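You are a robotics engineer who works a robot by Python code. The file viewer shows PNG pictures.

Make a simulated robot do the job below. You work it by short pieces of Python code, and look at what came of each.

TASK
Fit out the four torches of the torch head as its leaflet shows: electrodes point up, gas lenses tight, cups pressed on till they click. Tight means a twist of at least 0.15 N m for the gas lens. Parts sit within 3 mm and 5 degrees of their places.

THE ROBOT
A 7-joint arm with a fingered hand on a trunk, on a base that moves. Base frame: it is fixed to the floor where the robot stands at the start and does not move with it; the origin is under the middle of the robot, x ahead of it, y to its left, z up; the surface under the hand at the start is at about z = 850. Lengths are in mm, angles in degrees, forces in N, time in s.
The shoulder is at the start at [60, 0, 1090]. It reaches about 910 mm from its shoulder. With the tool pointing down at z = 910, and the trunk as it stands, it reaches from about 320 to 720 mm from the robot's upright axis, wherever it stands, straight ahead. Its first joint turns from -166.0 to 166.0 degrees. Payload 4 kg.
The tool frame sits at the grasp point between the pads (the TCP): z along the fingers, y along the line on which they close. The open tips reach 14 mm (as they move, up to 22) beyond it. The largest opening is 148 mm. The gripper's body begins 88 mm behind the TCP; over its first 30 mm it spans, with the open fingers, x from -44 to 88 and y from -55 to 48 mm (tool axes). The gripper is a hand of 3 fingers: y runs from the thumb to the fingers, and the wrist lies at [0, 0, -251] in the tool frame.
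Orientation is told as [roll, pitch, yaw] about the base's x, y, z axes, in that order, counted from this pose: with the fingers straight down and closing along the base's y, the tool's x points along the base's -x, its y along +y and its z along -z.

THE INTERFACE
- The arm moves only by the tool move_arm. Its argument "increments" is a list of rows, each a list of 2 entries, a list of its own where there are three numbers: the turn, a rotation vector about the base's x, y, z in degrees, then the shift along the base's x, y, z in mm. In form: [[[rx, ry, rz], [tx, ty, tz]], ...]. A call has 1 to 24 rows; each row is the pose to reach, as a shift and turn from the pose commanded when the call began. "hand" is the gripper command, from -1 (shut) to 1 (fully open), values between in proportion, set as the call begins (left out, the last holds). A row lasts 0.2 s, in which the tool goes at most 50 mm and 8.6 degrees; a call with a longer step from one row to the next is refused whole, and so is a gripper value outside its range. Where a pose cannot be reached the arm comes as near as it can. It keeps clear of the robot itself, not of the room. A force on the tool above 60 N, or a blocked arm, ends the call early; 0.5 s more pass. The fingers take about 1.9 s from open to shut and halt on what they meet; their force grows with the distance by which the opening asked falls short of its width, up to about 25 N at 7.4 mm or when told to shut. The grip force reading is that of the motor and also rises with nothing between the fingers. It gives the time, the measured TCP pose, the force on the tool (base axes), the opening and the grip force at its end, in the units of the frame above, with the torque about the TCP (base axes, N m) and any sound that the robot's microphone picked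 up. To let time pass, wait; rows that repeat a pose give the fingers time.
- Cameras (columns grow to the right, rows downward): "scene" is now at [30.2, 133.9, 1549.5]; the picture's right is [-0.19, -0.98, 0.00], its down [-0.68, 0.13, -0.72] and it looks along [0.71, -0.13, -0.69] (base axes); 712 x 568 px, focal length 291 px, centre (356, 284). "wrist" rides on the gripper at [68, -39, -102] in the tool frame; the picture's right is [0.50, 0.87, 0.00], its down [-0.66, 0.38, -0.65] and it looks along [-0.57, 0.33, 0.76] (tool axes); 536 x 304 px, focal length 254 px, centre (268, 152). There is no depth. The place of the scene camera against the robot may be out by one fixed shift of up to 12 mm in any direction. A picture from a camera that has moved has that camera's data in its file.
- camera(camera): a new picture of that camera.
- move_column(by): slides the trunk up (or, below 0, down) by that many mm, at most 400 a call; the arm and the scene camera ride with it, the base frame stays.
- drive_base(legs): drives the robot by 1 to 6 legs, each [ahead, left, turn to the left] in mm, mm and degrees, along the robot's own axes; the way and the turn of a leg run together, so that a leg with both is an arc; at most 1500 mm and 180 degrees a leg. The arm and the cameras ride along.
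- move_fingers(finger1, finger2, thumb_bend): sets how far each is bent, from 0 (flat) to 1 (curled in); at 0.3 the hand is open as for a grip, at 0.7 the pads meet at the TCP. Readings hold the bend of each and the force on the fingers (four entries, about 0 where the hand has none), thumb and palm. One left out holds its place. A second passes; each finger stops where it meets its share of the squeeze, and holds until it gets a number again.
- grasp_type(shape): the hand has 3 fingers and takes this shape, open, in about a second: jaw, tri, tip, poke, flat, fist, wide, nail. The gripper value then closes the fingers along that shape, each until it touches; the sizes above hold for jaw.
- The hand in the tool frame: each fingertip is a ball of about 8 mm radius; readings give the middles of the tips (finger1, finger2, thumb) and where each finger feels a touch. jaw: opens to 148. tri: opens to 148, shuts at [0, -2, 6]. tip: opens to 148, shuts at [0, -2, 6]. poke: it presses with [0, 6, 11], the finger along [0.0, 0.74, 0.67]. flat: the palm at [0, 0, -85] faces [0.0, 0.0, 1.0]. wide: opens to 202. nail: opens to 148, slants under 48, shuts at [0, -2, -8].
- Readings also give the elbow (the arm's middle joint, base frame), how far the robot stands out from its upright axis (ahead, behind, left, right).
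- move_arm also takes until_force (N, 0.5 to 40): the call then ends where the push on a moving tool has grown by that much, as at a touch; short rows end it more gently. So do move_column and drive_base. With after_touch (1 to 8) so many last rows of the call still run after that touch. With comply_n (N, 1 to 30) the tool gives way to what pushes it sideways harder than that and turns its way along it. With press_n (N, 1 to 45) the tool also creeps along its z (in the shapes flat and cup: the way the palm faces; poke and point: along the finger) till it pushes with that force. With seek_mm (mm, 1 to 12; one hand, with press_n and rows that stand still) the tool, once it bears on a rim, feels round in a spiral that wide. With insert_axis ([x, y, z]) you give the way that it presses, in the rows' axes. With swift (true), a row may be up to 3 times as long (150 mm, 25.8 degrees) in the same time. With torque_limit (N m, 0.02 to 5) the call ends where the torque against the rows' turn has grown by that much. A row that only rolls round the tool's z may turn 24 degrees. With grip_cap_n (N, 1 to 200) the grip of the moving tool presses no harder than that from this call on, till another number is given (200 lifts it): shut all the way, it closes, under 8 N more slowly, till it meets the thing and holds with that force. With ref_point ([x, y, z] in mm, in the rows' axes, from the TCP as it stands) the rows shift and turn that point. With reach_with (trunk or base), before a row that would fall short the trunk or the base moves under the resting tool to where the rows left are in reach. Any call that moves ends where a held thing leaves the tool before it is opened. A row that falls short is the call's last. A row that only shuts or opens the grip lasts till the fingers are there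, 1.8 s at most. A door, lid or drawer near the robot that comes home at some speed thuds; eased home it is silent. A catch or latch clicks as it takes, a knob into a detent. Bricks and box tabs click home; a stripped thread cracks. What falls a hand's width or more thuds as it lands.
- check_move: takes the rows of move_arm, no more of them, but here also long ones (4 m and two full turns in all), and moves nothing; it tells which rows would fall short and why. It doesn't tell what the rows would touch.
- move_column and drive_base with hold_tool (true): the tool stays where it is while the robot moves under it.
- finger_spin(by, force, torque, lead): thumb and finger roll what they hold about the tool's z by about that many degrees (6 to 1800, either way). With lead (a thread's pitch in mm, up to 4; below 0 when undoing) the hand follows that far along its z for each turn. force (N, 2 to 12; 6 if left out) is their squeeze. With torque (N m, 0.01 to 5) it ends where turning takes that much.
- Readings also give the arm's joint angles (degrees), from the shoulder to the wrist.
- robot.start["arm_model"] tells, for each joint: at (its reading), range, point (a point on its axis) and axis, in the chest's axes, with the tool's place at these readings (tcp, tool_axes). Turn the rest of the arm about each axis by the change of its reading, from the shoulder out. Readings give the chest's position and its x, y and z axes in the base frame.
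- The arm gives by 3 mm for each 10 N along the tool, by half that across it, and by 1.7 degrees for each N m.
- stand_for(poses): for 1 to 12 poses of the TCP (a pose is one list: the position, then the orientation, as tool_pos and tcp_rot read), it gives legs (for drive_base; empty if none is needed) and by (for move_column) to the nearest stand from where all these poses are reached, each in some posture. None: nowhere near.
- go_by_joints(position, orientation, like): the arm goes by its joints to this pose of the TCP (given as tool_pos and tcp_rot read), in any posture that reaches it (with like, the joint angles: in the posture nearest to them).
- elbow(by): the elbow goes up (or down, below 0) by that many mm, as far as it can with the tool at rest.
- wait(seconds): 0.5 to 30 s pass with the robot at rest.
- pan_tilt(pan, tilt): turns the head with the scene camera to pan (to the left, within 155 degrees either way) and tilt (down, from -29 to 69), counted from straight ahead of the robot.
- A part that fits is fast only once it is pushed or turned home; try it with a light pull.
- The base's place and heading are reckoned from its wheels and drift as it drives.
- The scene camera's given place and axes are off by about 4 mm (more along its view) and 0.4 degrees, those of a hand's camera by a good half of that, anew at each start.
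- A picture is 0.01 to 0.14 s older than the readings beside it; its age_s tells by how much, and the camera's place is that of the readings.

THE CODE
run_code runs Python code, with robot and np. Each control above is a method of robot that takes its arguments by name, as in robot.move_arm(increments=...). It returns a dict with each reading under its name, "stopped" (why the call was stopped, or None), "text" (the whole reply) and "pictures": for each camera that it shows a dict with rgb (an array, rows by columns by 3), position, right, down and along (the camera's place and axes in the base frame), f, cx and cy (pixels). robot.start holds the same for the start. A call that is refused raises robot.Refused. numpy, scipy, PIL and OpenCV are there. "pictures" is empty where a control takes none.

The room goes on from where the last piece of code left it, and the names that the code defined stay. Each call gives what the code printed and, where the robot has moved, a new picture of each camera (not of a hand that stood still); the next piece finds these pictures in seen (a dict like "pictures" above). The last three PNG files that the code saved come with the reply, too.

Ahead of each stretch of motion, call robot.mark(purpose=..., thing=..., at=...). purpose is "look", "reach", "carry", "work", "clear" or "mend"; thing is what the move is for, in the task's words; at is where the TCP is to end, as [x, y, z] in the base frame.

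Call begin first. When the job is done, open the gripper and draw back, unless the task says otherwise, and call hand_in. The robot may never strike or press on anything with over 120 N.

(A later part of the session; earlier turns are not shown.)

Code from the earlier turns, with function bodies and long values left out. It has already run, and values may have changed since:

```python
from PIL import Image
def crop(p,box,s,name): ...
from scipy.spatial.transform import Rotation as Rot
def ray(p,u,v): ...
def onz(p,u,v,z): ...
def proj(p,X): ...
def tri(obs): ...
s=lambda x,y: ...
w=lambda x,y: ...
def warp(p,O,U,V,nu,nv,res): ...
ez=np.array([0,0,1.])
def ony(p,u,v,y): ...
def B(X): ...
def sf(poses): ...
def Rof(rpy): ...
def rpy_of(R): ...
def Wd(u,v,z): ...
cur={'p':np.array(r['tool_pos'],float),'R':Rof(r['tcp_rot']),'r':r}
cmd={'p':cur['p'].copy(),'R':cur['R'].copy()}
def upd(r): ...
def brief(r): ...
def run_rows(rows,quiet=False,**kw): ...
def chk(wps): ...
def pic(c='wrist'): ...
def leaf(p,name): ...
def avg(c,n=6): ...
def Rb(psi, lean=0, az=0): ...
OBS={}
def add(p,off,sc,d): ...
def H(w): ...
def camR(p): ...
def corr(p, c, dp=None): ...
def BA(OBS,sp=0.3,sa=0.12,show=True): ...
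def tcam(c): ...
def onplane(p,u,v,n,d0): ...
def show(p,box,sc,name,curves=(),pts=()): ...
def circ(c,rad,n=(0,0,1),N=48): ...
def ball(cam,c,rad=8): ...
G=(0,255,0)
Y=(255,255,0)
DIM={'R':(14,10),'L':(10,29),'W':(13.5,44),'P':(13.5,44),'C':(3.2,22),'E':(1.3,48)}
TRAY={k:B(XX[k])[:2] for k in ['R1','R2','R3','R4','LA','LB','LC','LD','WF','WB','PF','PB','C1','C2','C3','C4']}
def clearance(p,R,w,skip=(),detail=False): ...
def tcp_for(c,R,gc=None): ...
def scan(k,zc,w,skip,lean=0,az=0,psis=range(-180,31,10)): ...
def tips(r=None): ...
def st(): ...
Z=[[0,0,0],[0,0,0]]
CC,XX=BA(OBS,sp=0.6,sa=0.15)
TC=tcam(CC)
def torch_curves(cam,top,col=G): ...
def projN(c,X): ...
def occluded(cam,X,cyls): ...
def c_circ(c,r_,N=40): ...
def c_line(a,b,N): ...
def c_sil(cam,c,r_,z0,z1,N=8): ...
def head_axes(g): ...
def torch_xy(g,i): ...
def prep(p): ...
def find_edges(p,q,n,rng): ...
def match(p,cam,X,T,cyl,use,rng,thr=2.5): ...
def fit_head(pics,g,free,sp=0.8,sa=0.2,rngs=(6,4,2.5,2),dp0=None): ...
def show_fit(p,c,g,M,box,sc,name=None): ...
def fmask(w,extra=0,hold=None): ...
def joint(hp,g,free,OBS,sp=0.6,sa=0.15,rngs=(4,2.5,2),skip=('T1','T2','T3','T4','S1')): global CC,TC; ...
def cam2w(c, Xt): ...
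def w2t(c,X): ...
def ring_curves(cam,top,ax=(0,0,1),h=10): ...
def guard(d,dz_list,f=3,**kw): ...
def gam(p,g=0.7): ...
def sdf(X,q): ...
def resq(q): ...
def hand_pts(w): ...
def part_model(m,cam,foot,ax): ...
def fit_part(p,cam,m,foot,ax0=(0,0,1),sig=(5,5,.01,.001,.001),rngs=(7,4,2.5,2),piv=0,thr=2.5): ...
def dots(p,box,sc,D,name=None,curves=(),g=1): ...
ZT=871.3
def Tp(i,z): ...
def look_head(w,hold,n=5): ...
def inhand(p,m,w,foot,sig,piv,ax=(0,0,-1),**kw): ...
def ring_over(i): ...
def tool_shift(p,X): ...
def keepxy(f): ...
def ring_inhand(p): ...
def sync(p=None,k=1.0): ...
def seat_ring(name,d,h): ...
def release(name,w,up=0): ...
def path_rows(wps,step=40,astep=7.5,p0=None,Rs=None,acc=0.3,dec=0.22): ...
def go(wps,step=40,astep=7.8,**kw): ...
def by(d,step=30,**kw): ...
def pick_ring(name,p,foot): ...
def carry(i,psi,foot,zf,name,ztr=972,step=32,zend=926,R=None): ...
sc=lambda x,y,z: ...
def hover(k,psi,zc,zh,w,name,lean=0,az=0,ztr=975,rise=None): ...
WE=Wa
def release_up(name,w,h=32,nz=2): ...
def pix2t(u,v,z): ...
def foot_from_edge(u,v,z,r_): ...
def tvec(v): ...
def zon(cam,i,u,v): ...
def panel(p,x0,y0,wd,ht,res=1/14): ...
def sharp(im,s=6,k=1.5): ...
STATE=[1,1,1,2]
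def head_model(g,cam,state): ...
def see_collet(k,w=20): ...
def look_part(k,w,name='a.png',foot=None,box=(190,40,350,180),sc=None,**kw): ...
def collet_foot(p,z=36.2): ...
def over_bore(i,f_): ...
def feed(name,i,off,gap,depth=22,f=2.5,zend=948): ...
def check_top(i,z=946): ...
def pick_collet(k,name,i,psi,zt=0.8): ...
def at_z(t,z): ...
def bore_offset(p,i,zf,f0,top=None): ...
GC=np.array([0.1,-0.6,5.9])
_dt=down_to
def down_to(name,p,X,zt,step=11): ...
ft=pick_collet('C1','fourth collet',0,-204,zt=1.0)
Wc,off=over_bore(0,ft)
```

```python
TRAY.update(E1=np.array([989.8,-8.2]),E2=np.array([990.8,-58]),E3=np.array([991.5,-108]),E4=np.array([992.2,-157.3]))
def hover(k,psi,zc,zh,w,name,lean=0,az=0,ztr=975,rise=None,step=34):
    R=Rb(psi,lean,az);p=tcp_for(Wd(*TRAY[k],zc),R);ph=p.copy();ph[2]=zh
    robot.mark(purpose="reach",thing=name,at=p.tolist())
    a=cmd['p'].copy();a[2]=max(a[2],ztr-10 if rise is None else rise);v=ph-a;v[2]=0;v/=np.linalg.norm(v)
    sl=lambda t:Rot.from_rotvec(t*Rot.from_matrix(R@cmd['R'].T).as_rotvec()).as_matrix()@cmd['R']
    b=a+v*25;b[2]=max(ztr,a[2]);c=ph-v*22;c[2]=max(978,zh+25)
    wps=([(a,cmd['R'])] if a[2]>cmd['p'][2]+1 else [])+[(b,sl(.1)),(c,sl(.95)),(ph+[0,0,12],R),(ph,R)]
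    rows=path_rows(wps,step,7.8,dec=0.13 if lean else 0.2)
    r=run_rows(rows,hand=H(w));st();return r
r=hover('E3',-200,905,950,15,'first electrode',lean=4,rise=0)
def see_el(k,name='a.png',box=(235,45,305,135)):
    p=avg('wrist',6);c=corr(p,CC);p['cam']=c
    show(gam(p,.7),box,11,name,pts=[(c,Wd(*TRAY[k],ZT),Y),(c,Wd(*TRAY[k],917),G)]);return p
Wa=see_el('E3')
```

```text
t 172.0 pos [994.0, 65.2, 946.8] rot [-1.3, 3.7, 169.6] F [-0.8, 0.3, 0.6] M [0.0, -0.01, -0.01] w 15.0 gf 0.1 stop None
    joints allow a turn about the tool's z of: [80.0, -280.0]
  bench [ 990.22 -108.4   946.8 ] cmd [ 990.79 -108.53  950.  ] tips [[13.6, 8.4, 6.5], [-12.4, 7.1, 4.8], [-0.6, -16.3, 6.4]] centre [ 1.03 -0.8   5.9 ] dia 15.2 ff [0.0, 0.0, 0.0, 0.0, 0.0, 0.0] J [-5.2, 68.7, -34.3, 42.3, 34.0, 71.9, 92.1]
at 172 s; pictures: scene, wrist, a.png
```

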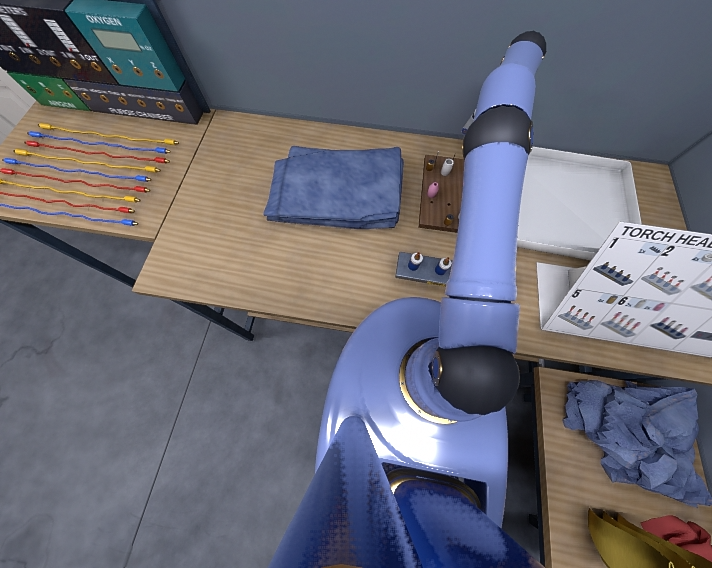

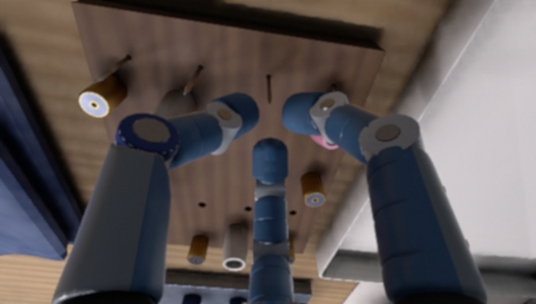

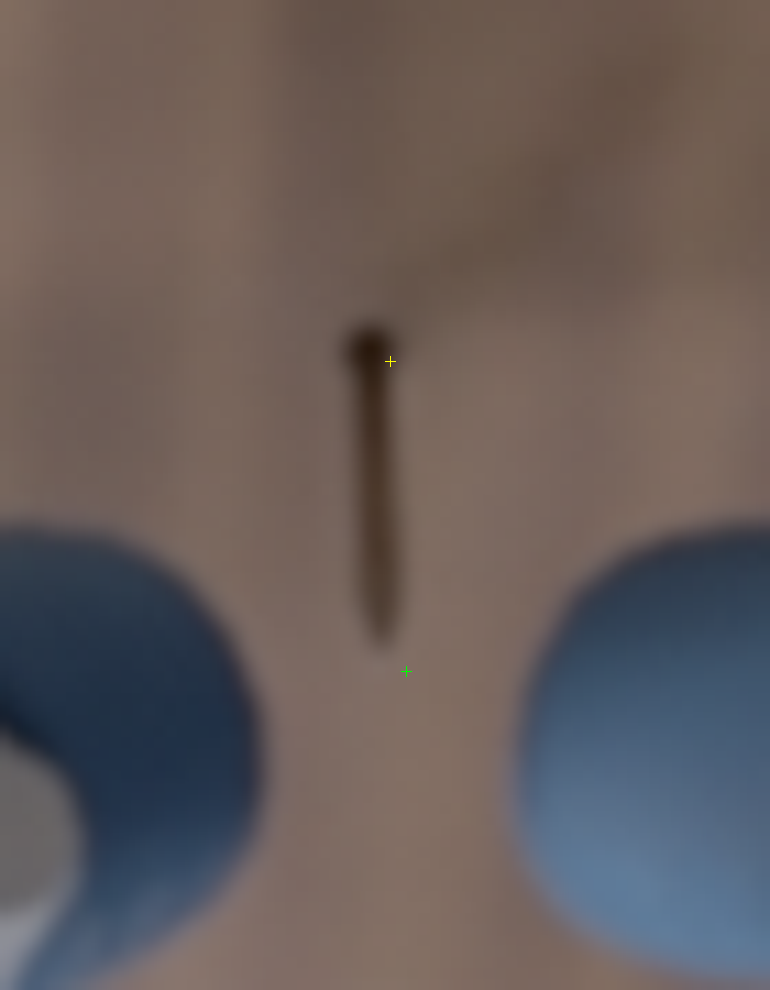

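```python
def el_line(p,b,t,box=(235,45),sc=11):
    Xb=onz(p['cam'],box[0]+b[0]/sc,box[1]+b[1]/sc,ZT);Xt=onz(p['cam'],box[0]+t[0]/sc,box[1]+t[1]/sc,916.5);print('base',B(Xb),'tip',B(Xt));return Xb,Xt
Xb,Xt=el_line(Wa,(370,353),(382,654))
def el_down(name,p,Xb,Xt,zg=905):
    X=Xb+(Xt-Xb)*(zg-Xb[2])/(Xt[2]-Xb[2]);d=X-cam2w(p['cam'],GC)
    robot.mark(purpose="reach",thing=name,at=(cmd['p']+d).tolist())
    r=go([(cmd['p']+[d[0],d[1],-8],cmd['R']),(cmd['p']+d,cmd['R'])],step=11);st();return r
GC=np.array([0.1,-0.8,5.9])
r=el_down('first electrode',Wa,Xb,Xt)
Wb=see_el('E3',box=(235,75,305,165))
show(gam(Wb,.7),(235,75,305,165),11,'a.png',pts=[(TC,GC,G),(Wb['cam'],Xb,Y),(Wb['cam'],Xt,Y)]);
```

```text
base [ 991.88 -106.51  871.3 ] tip [ 992.04 -106.54  916.5 ]
t 173.6 pos [995.1, 65.7, 911.2] rot [-1.3, 3.7, 169.6] F [0.3, 0.2, 0.7] M [0.02, 0.02, 0.02] w 15.0 gf 0.1 stop None
    joints allow a turn about the tool's z of: [80.0, -280.0]
  bench [ 991.39 -108.1   911.2 ] cmd [ 990.99 -108.63  912.52] tips [[13.6, 8.4, 6.5], [-12.4, 7.1, 4.8], [-0.6, -16.3, 6.4]] centre [ 1.03 -0.8   5.9 ] dia 15.2 ff [0.0, 0.0, 0.0, 0.0, 0.1, 0.0] J [-4.9, 71.8, -33.4, 42.2, 34.5, 68.6, 91.9]
at 174 s; pictures: scene, wrist, a.png
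```

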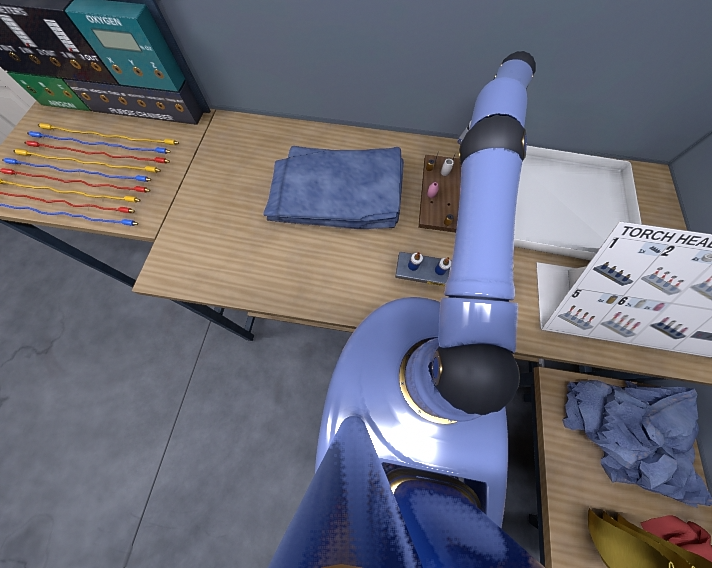

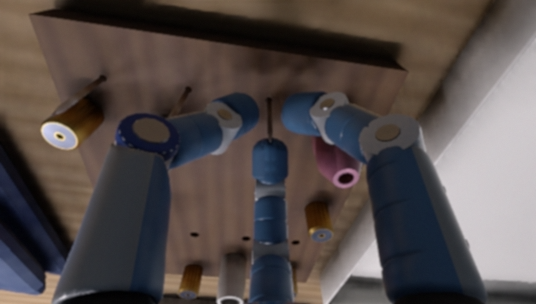

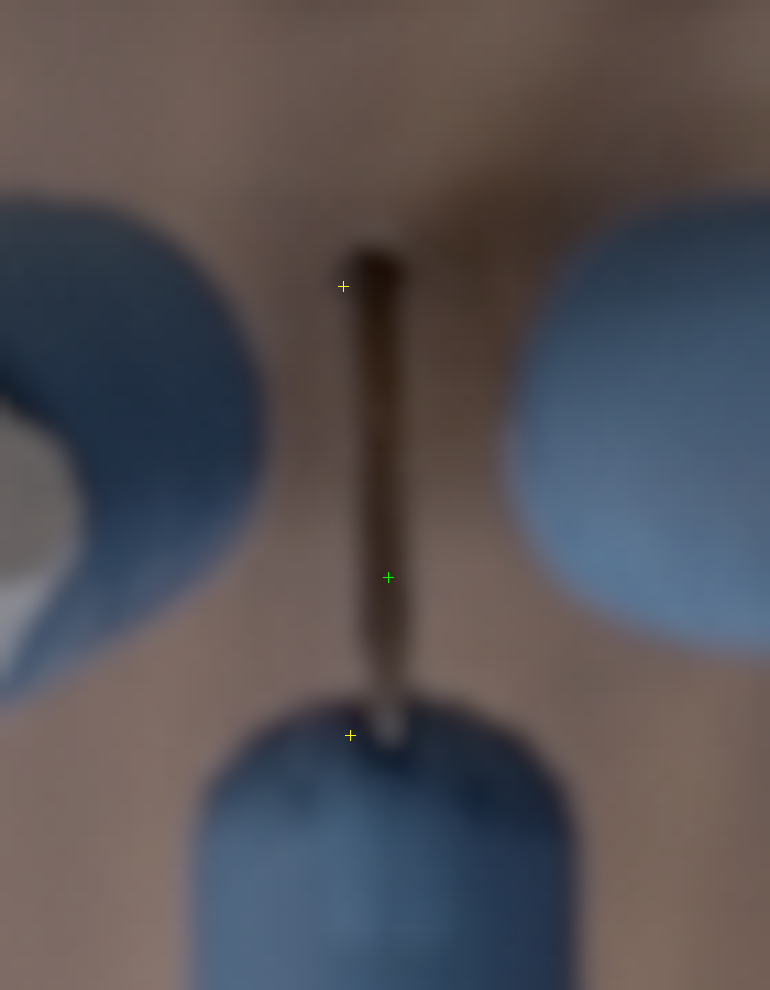

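```python
r=run_rows([Z]*3,hand=-1,grip_cap_n=8);st();Wc=avg('wrist',4)
show(gam(Wc,.6),(235,75,305,165),11,'a.png');
```

```text
t 175.1 pos [995.1, 65.6, 911.4] rot [-1.3, 3.7, 169.6] F [-0.5, 0.1, 0.7] M [-0.02, 0.02, -0.02] w 0.0 gf 8.1 stop None
    mean force: [0.15, -0.13, 0.3]
    touch: [[1.1, 2.1, 4.8], [-2.1, 2.0, 6.5], [-0.5, -0.2, 4.8]]
    joints allow a turn about the tool's z of: [80.0, -280.0]
  bench [ 991.37 -108.19  911.4 ] cmd [ 990.99 -108.63  912.52] tips [[6.1, 2.8, 5.7], [-7.0, 3.7, 6.3], [0.3, -6.5, 4.9]] centre [-0.64  0.54  5.63] dia -1.8 ff [7.3, 7.9, 0.1, 0.0, 6.8, 0.0] J [-4.9, 71.8, -33.4, 42.3, 34.5, 68.6, 91.9]
at 175 s; pictures: scene, wrist, a.png
```

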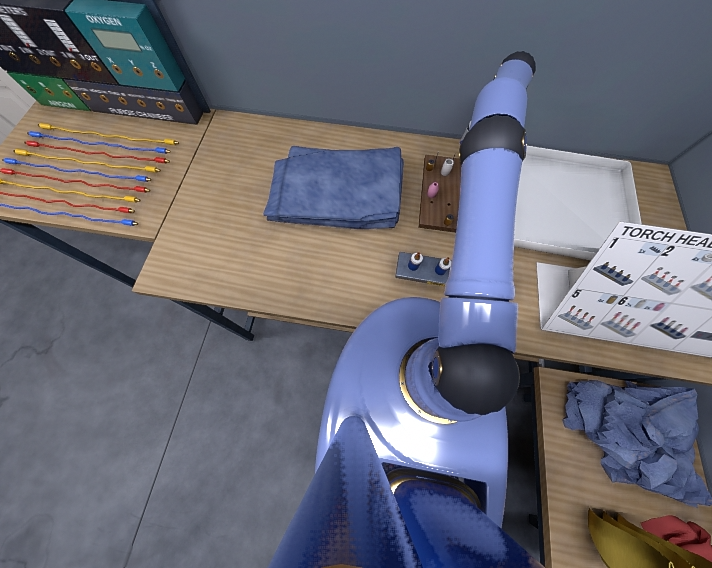

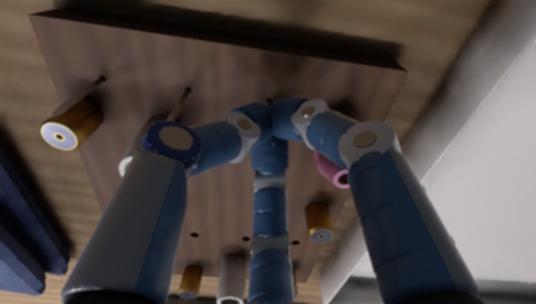

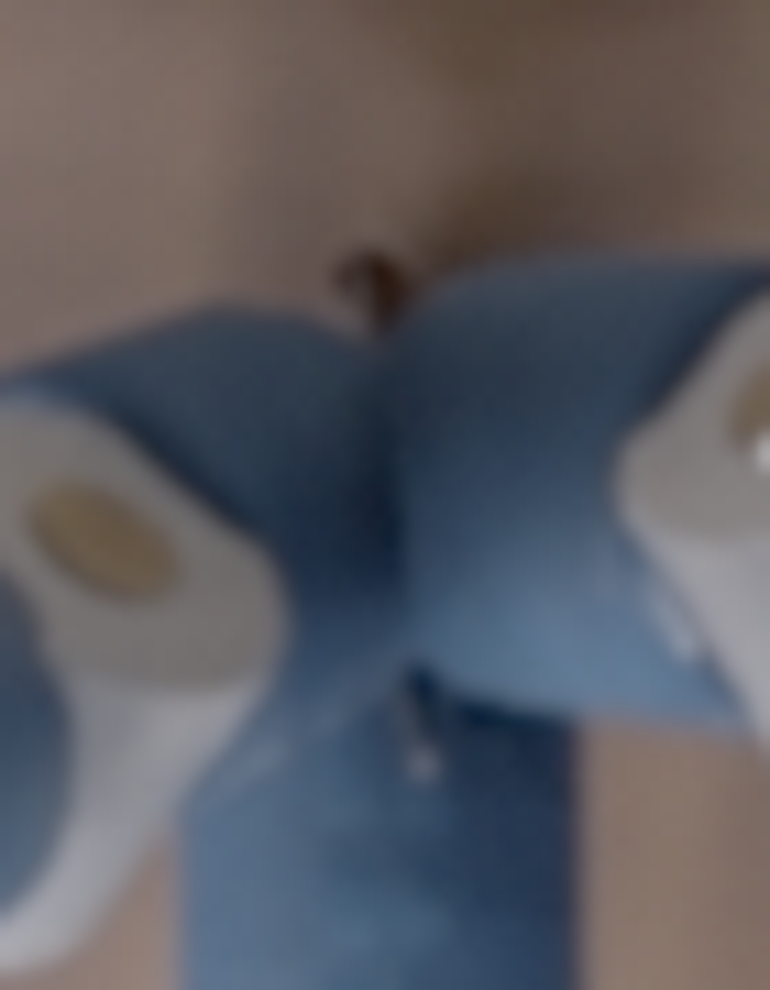

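```python
robot.mark(purpose="carry",thing="first electrode",at=Tp(0,967).tolist())
r=run_rows([[[0,0,0],[0,0,z]] for z in (2,6,11,17,27,42,58,70,77,79)]);st();Wd_=avg('wrist',6);TRAY.pop('E3')
show(gam(Wd_,.6),(240,70,300,160),11,'a.png');
```

```text
t 177.4 pos [995.6, 63.9, 989.9] rot [-1.3, 3.8, 169.6] F [0.5, -0.2, 0.1] M [0.04, 0.01, 0.0] w 0.0 gf 7.9 stop None
    touch: [[0.7, 2.7, 4.4], [-1.4, 1.8, 5.4], [-2.1, -0.7, 3.9]]
    joints allow a turn about the tool's z of: [80.0, -280.0]
  bench [ 991.57 -109.95  989.9 ] cmd [ 990.99 -108.63  991.52] tips [[6.3, 2.9, 5.1], [-7.0, 3.7, 6.3], [0.3, -6.5, 4.9]] centre [-0.51  0.63  5.43] dia -1.6 ff [7.7, 8.2, 0.0, 0.0, 5.7, 0.1] J [-4.2, 66.5, -34.1, 38.4, 32.5, 77.0, 93.6]
at 177 s; pictures: scene, wrist, a.png
```

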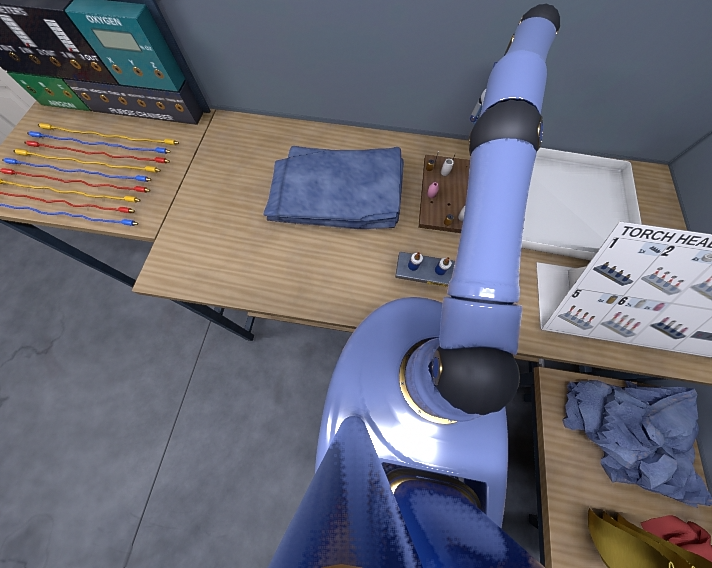

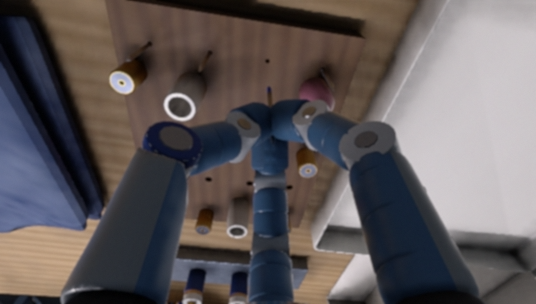

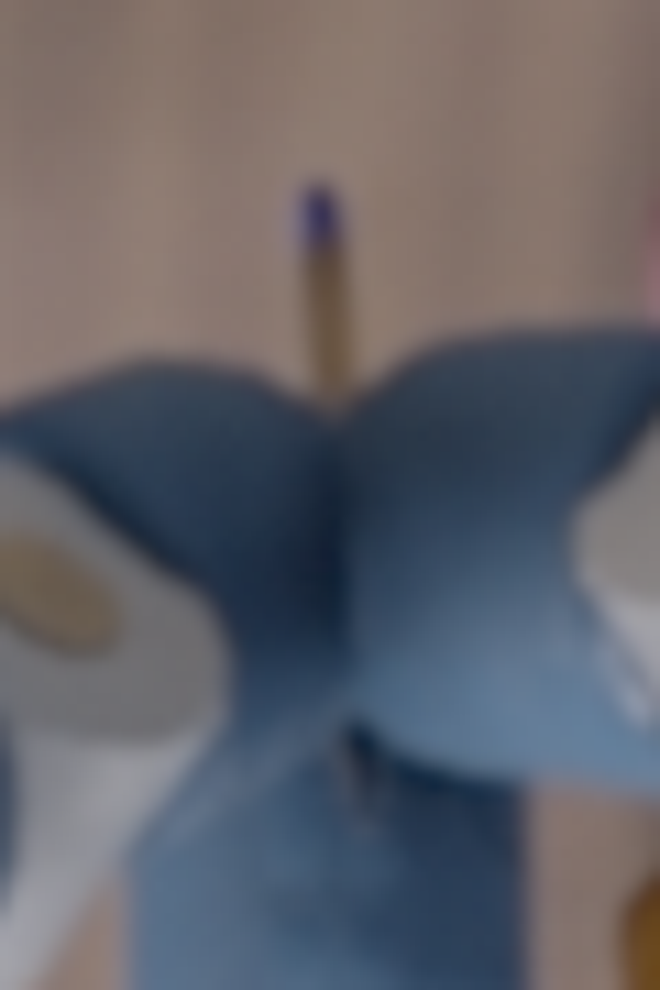

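```python
def el_inhand(tip,foot,zt,L=60):
    t=pix2t(*tip,zt);f=foot_from_edge(*foot,zt+L,1.1);a_=(t-f)/np.linalg.norm(t-f);return t,f,a_
for zt in(-6,-5,-4):
    t,f,a_=el_inhand((273.5,144.8),(268.9,86.6),zt);print(t,f,a_,'at grip',t+(f-t)*(5-zt)/60,'world tilt',np.degrees(B(cur['R']@a_)[:2]))
print(pix2t(270.4,143.2,-5),pix2t(269.2,99.8,40))
```

```text
[-0.77  1.45 -6.  ] [-1.99 -0.28 54.  ] [ 0.02  0.03 -1.  ] at grip [-0.99  1.13  5.  ] world tilt [-3.49 -1.85]
[-1.47  1.89 -5.  ] [-2.42 -0.03 55.  ] [ 0.02  0.03 -1.  ] at grip [-1.63  1.57  5.  ] world tilt [-3.79 -1.92]
[-2.16  2.32 -4.  ] [-2.85  0.22 56.  ] [ 0.01  0.03 -1.  ] at grip [-2.27  2.01  5.  ] world tilt [-4.09 -2.  ]
[-1.36  0.04 -5.  ] [-2.7   0.31 40.  ]
at 177 s; pictures: none, as the robot has not moved
```

```python
def upright(psi,a_):
    R=Rb(psi);w=R@a_;ax=np.cross(w,ez);return Rot.from_rotvec(ax/np.linalg.norm(ax)*np.arcsin(np.linalg.norm(ax))).as_matrix()@R
t,f,a_=el_inhand((273.5,144.8),(268.9,86.6),-6.1);sync(Wd_,0.5)
r=carry(0,-200,f,950.5,'first electrode',ztr=1020,zend=967,R=upright(-200,a_),step=30)
def over_collet(i,f):
    p=look_head(0,[((f[0],f[1],z),3) for z in range(0,58,2)],8);T=Tp(i,946);t=w2t(p['cam'],T)
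    print('collet top in tool',t,'by readings',w2t(corr(p,CC),T))
    dots(p,(250,62,290,152),11,[],'c.png',g=.6)
    show(gam(p,.75),(254,66,286,100),26,'a.png',[(p['cam'],circ(T,3.65),G),(TC,circ(f,1.2),(0,255,255))]);dots(p,(100,0,536,190),3,[p['D']],'b.png')
    return p
Wc=over_collet(0,f)
```

```text
t 181.3 pos [611.5, 128.9, 1003.7] rot [1.7, 1.2, 170.0] F [-0.2, -0.4, 0.4] M [0.01, 0.0, 0.05] w 0.0 gf 8.5 stop None
    touch: [[0.5, 2.6, 6.0], [-1.9, 1.0, 6.1], [0.7, 0.3, 5.0]]
    joints allow a turn about the tool's z of: [110.0, -290.0]
  bench [ 624.59   20.76 1003.7 ] cmd [ 624.99   22.45 1004.42] tips [[6.3, 3.9, 5.7], [-7.0, 3.7, 6.3], [0.3, -6.5, 4.9]] centre [-0.3   0.78  5.63] dia -1.4 ff [7.5, 7.9, 0.0, 0.0, 5.0, 0.0] J [-64.1, 8.2, -53.2, 136.8, 7.2, 38.3, 115.6]
head fit dp [-0.83 -0.42  1.04  0.15 -0.36  0.06] n 289 tool [ 624.38   21.05 1004.72]
collet top in tool [-2.38 -1.91 58.65] by readings [-2.76 -1.54 57.62]
at 181 s; pictures: scene, wrist, c.png, a.png, b.png
```

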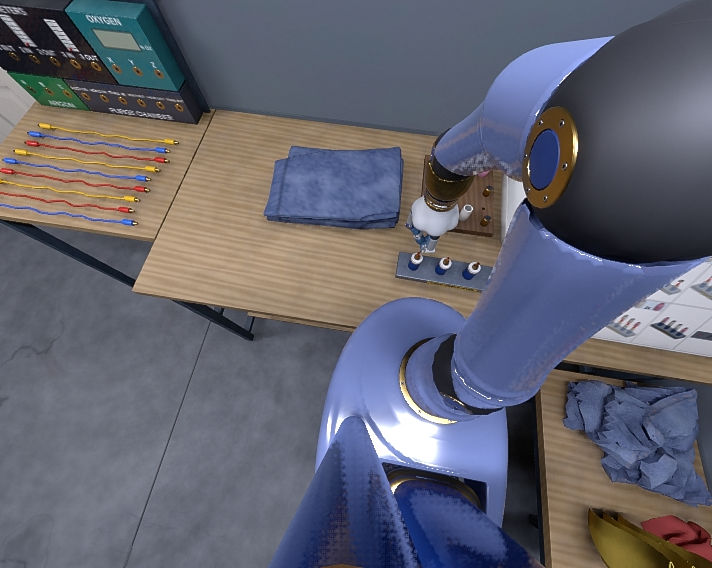

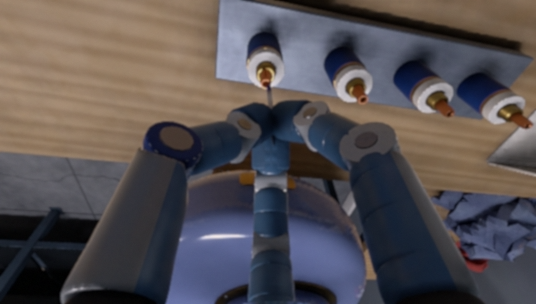

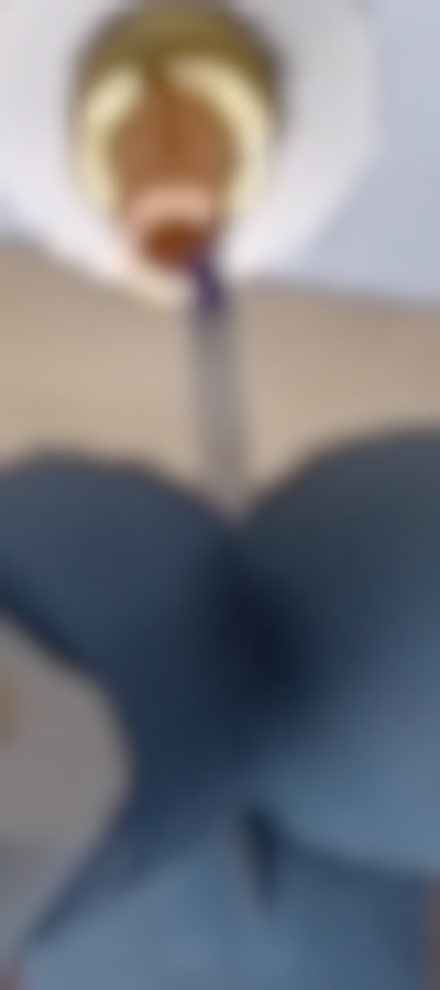

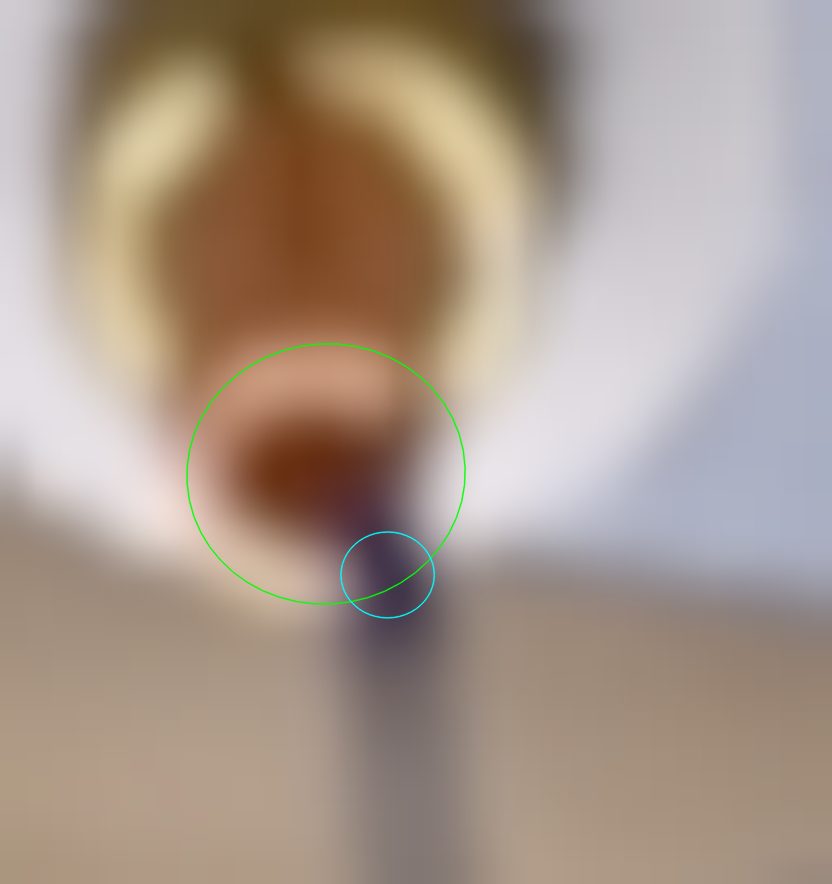

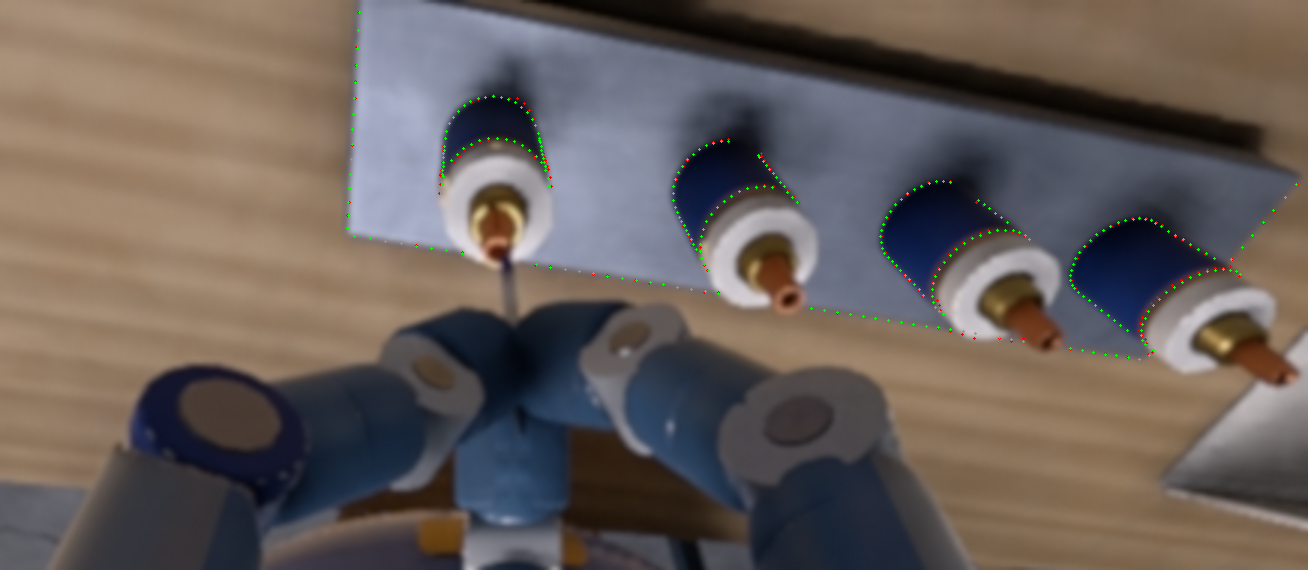

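```python
def el_offset(p,i,tip,foot,hole,zt):
    t,f,a_=el_inhand(tip,foot,zt);c=p['cam'];fw=cam2w(c,f);tw=cam2w(c,t);h=onz(c,*hole,946);d=h-fw
    print('grip',t+(f-t)*(5.2-zt)/60,'foot',B(fw),'tilt',np.degrees(B(tw-fw)[:2]/60),'hole',B(h),'axis',B(Tp(i,946)),'offset',B(d));return d,f,a_
d,f,a_=el_offset(Wc,0,(274.4,145.2),(268.2,85.4),(265.7,84.3),-6.1)
```

```text
grip [-0.84  1.34  5.2 ] foot [624.33  20.7  950.79] tilt [-1.31 -0.96] hole [623.69  22.14 946.  ] axis [623.79  21.57 946.  ] offset [-0.63  1.43 -4.79]
at 181 s; pictures: none, as the robot has not moved
```

```python
robot.mark(purpose="carry",thing="first electrode",at=Tp(0,967).tolist())
dd=np.r_[d[:2],0]
r=guard(dd,[1,2.2,3.2,4,4.8,5.6,6.4,7.2,8,9],2.3);st()
Wd_=avg('wrist',8)
show(gam(Wd_,.75),(254,72,286,106),26,'a.png');show(gam(Wd_,.6),(250,62,290,152),11,'c.png');
```

```text
t 183.6 pos [610.6, 131.1, 995.0] rot [1.7, 1.2, 169.9] F [-0.1, 0.5, -0.4] M [-0.01, 0.0, -0.01] w 0.0 gf 8.2 stop None
    touch: [[0.8, 1.7, 6.4], [-1.7, 1.9, 5.9], [-0.4, -0.4, 5.8]]
    joints allow a turn about the tool's z of: [110.0, -300.0]
  bench [624.09  23.08 995.  ] cmd [624.35  23.88 995.42] tips [[6.3, 3.9, 5.7], [-7.0, 3.7, 6.3], [0.3, -6.5, 4.9]] centre [-0.3   0.78  5.63] dia -1.4 ff [7.3, 7.6, 0.0, 0.0, 4.8, 0.0] J [-63.1, 9.8, -52.0, 137.4, 9.6, 36.8, 113.9]
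at 184 s; pictures: scene, wrist, a.png, c.png
```

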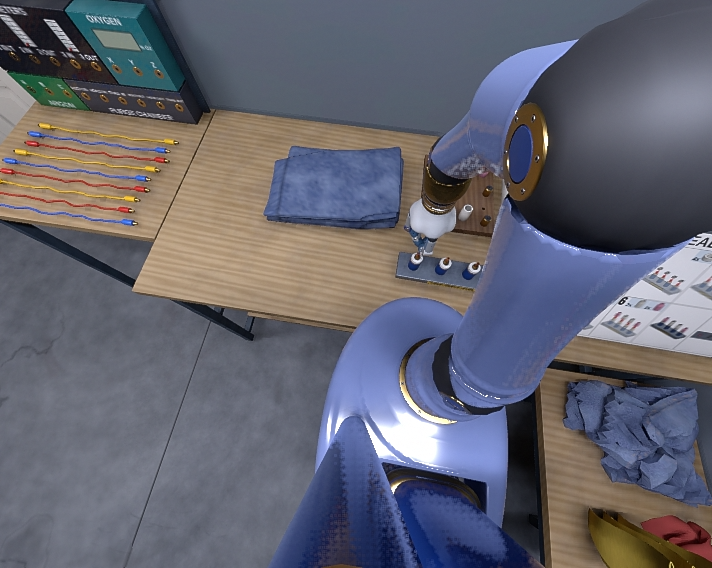

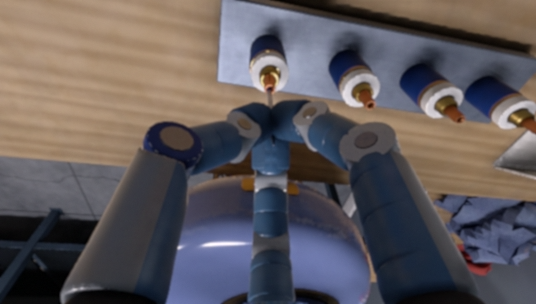

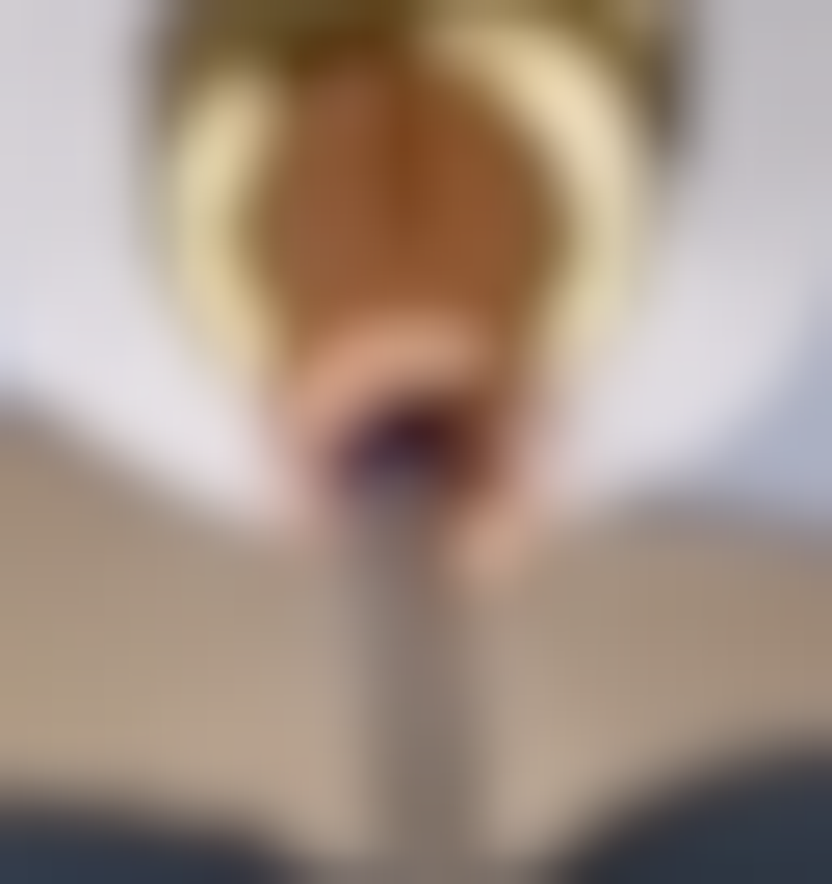

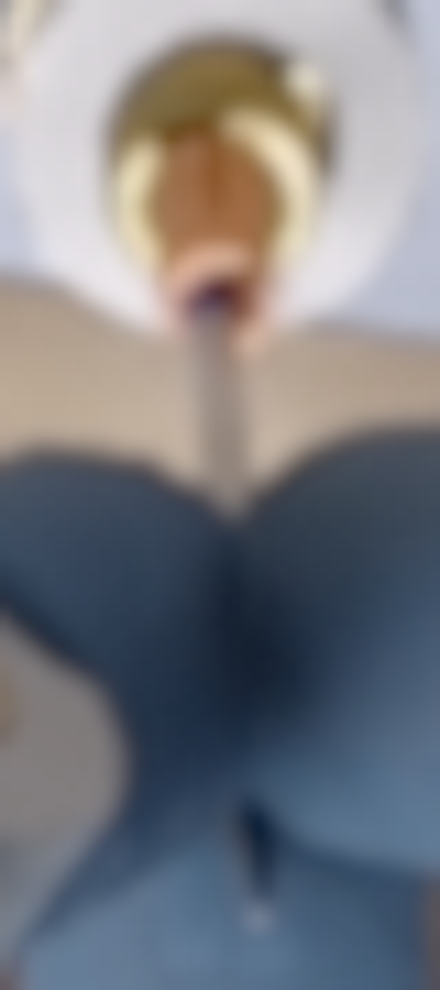

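```python
def el_home(dd,h,f=2.8):
    zs=[2,5]
    while zs[-1]<h-7: zs.append(zs[-1]+4)
    while zs[-1]<h+2: zs.append(zs[-1]+1.3)
    c0=cmd['p'].copy();R_=cmd['R'].copy()
    rows=[[[0,0,0],(dd*min(1,z/10)+[0,0,-z]).tolist()] for z in zs]
    r=run_rows(rows,until_force=f)
    if r['stopped']: cmd['p'][:2]=(c0+dd)[:2];cmd['R']=R_
    st();return r
r=el_home(Wd(1.1,0.5,0),30.8)
Wd_=avg('wrist',4);show(gam(Wd_,.6),(240,62,300,156),10,'a.png');
```

```text
t 187.1 pos [611.4, 131.9, 963.5] rot [1.7, 1.2, 170.0] F [-0.2, -0.5, 1.6] M [0.02, 0.0, -0.01] w 0.0 gf 7.6 stop stopped in row 13: the force on the tool changed by as much as was asked; the commanded pose now lies on the row's line, as far along as the tool got
    touch: [[0.4, 1.5, 5.9], [-2.2, 1.9, 5.9], [-1.4, -0.5, 5.6]]
    joints allow a turn about the tool's z of: [110.0, -360.0]
    stopped in row 13: the force on the tool changed by as much as was asked; the commanded pose now lies on the row's line, as far along as the tool got
  bench [625.02  23.73 963.5 ] cmd [625.45  24.38 963.5 ] tips [[6.2, 2.0, 5.6], [-7.0, 3.7, 6.3], [0.2, -4.8, 5.9]] centre [-0.52  1.89  5.93] dia -2.5 ff [7.9, 8.3, 0.0, 0.0, 6.0, 0.0] J [-56.8, 16.2, -46.5, 138.6, 18.7, 31.3, 105.5]
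at 187 s; pictures: scene, wrist, a.png
```

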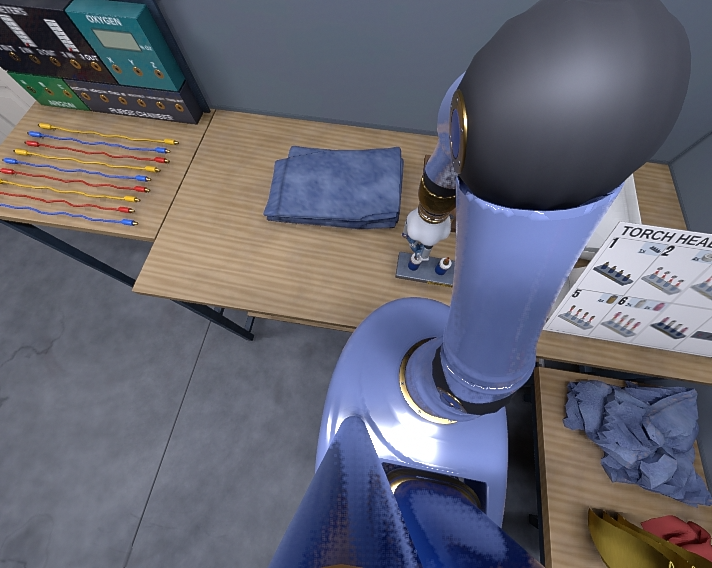

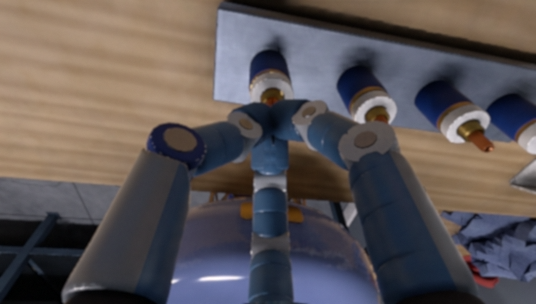

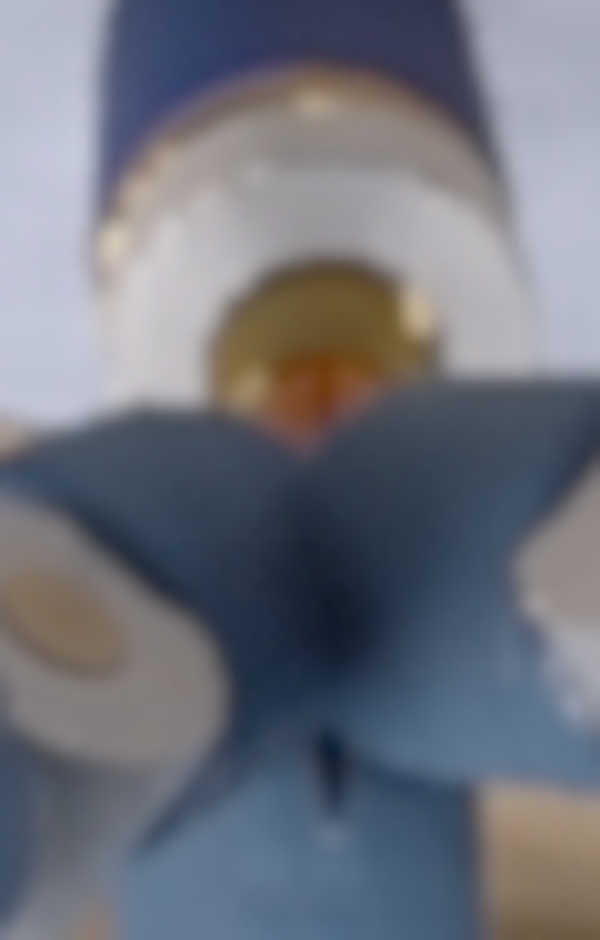

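```python
release_up('first electrode',15,h=38,nz=3);STATE[0]=3
def check_el(i,name='b.png'):
    p=look_head(15,None,5);show(gam(p,.7),(240,50,300,130),11,name,pts=[(p['cam'],Tp(i,970.5),G),(p['cam'],Tp(i,946),Y)]);return p
We=check_el(0)
scan('E2',905,15,[],lean=2,psis=range(-195,-164,5));scan('E1',905,15,[],lean=2,psis=range(-210,-179,5))
r=hover('E2',-177,905,952,15,'second electrode',lean=2,rise=0,ztr=1003)
Wa=see_el('E2')
```

```text
head fit dp [-1.13 -1.11  0.63  0.18 -0.62  0.15] n 280 tool [ 623.7    23.28 1002.05]
E2 -195:1.2WB -190:3.2WB -185:5.3WB -180:7.2WB -175:9.2WB -170:7.8WB -165:5.9WB
E1 -210:1.0LD -205:2.1LD -200:3.2LD -195:4.4LD -190:5.1WB -185:3.6WB -180:2.3WB
t 193.5 pos [985.4, 113.2, 950.2] rot [0.1, 2.1, -167.4] F [-1.1, 0.1, 0.2] M [0.01, -0.02, 0.01] w 15.0 gf 0.1 stop None
    joints allow a turn about the tool's z of: [100.0, -260.0]
  bench [990.09 -59.63 950.2 ] cmd [990.54 -58.8  952.  ] tips [[13.0, 7.6, 6.4], [-13.1, 6.1, 5.5], [0.1, -16.2, 6.0]] centre [ 0.4  -0.97  5.97] dia 14.5 ff [0.1, 0.0, 0.0, 0.1, 0.0, 0.0] J [-7.5, 68.9, -29.7, 39.1, 28.6, 74.5, 76.1]
at 194 s; pictures: scene, wrist, b.png, a.png
```

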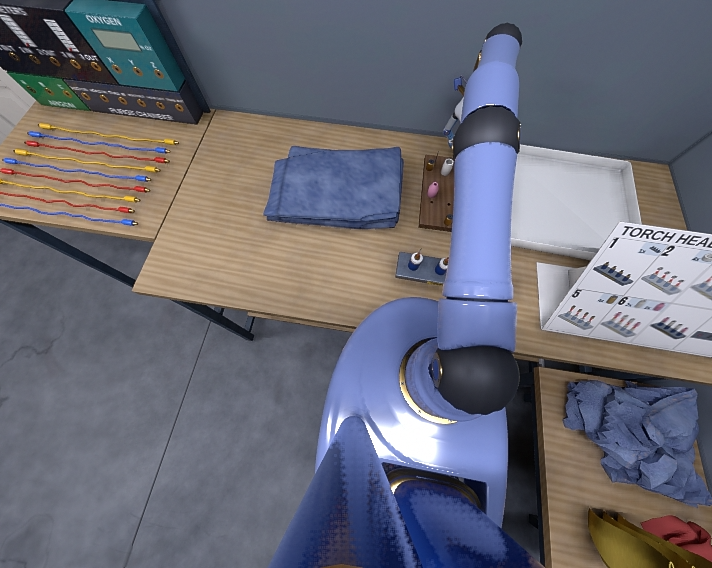

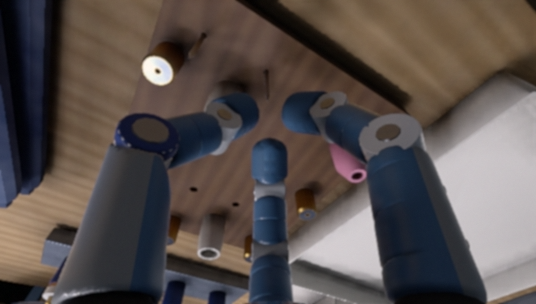

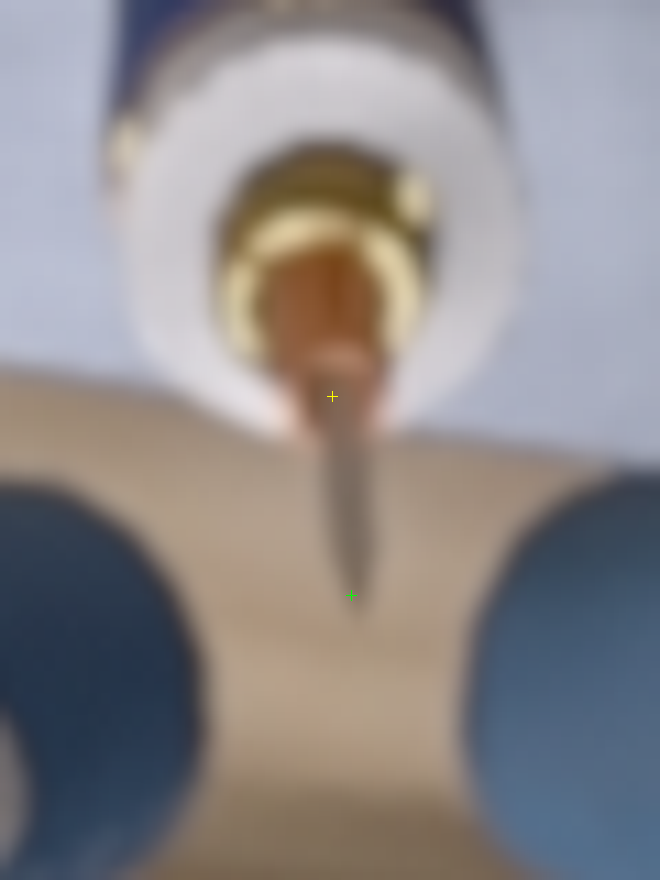

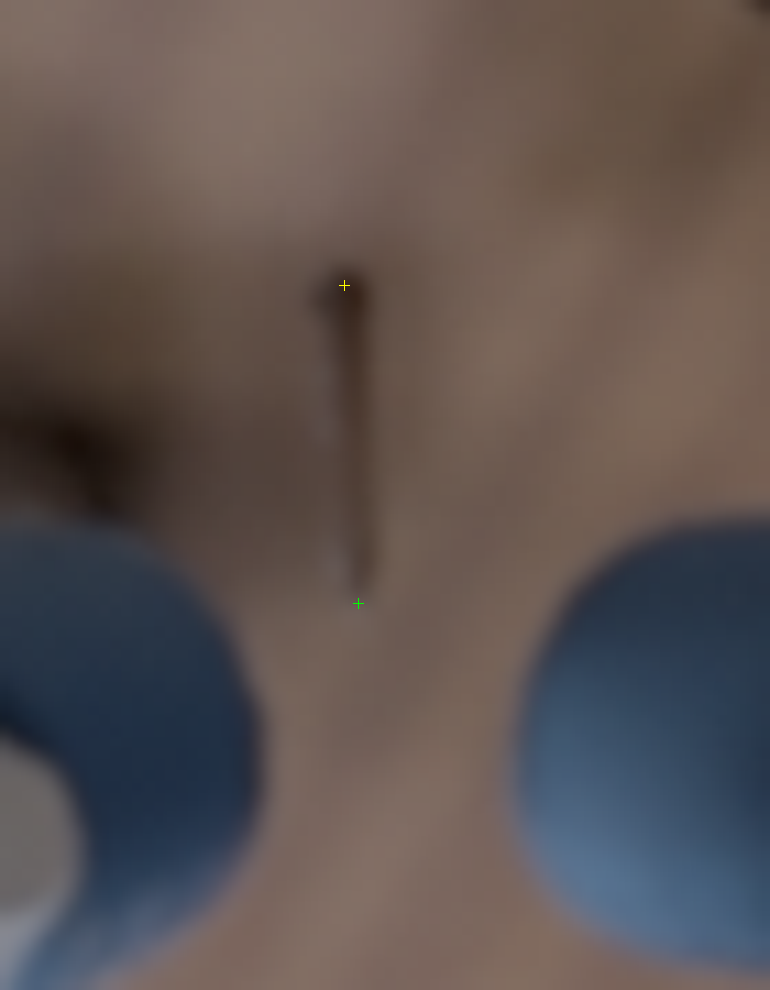

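```python
GC=np.array([-0.2,0.0,5.9])
def pick_el(k,name,i,b,t,zg=905):
    Xb,Xt=el_line(Wa,b,t);el_down(name,Wa,Xb,Xt,zg)
    p0=avg('wrist',3);zr=0.5*(cur['p'][2]+cam2w(corr(p0,CC),[0,0,0])[2]);print('tip z in tool by readings',zr-917.3)
    r=run_rows([Z]*3,hand=-1,grip_cap_n=8);st();assert r['finger_force']>3
    robot.mark(purpose="carry",thing=name,at=Tp(i,965).tolist())
    r=run_rows([[[0,0,0],[0,0,z]] for z in (2,6,11,17,27,42,58,70,77,79)]);st();p=avg('wrist',6);TRAY.pop(k);sync(p,0.5)
    Image.fromarray(np.hstack([show(gam(q,.6),(245,70,295,160),11,None) for q in(p,p0)])).save('a.png');return p
Wd_=pick_el('E2','second electrode',1,(342,295),(354,608))
```

```text
base [990.12 -58.19 871.3 ] tip [990.22 -58.09 916.5 ]
t 195.4 pos [984.7, 115.2, 911.6] rot [0.2, 2.1, -167.4] F [0.4, -0.2, 1.0] M [0.0, 0.01, 0.0] w 15.0 gf 0.1 stop None
    joints allow a turn about the tool's z of: [100.0, -260.0]
  bench [989.74 -57.54 911.6 ] cmd [990.18 -57.15 910.58] tips [[13.0, 7.6, 6.4], [-13.1, 6.1, 5.5], [0.1, -16.2, 6.0]] centre [ 0.4  -0.97  5.97] dia 14.5 ff [0.1, 0.0, 0.1, 0.0, 0.0, 0.0] J [-7.8, 71.7, -28.8, 40.8, 29.0, 70.0, 75.7]
tip z in tool by readings -5.553164396849525
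t 196.7 pos [984.7, 115.2, 911.3] rot [0.2, 2.1, -167.4] F [-0.1, -0.5, -0.4] M [-0.01, 0.02, 0.0] w 0.0 gf 8.0 stop None
    mean force: [-0.16, 0.04, 0.17]
    touch: [[0.0, 1.2, 5.5], [-1.9, 1.3, 6.7], [-1.3, -1.0, 5.3]]
    joints allow a turn about the tool's z of: [100.0, -260.0]
  bench [989.74 -57.54 911.3 ] cmd [990.18 -57.15 910.58] tips [[6.2, 2.9, 5.2], [-6.5, 3.7, 5.7], [-0.1, -8.0, 5.4]] centre [-0.39 -0.56  5.43] dia -1.1 ff [7.2, 7.8, 0.1, 0.0, 7.0, 0.0] J [-7.7, 71.7, -28.8, 40.7, 29.0, 70.0, 75.7]
t 199.1 pos [984.5, 115.6, 988.5] rot [0.3, 2.1, -167.4] F [-0.5, 0.6, 0.3] M [0.0, -0.01, 0.01] w 0.0 gf 7.9 stop None
    touch: [[1.3, 0.5, 5.6], [-1.5, 0.9, 5.8], [-0.9, -1.1, 4.7]]
    joints allow a turn about the tool's z of: [100.0, -260.0]
  bench [989.62 -57.11 988.5 ] cmd [990.18 -57.15 989.58] tips [[6.2, 2.9, 5.2], [-6.5, 3.7, 5.7], [-0.1, -8.0, 5.4]] centre [-0.39 -0.56  5.43] dia -1.1 ff [7.4, 8.1, 0.0, 0.0, 6.7, 0.0] J [-7.0, 66.8, -29.3, 36.2, 27.4, 78.9, 77.3]
at 199 s; pictures: scene, wrist, a.png
```

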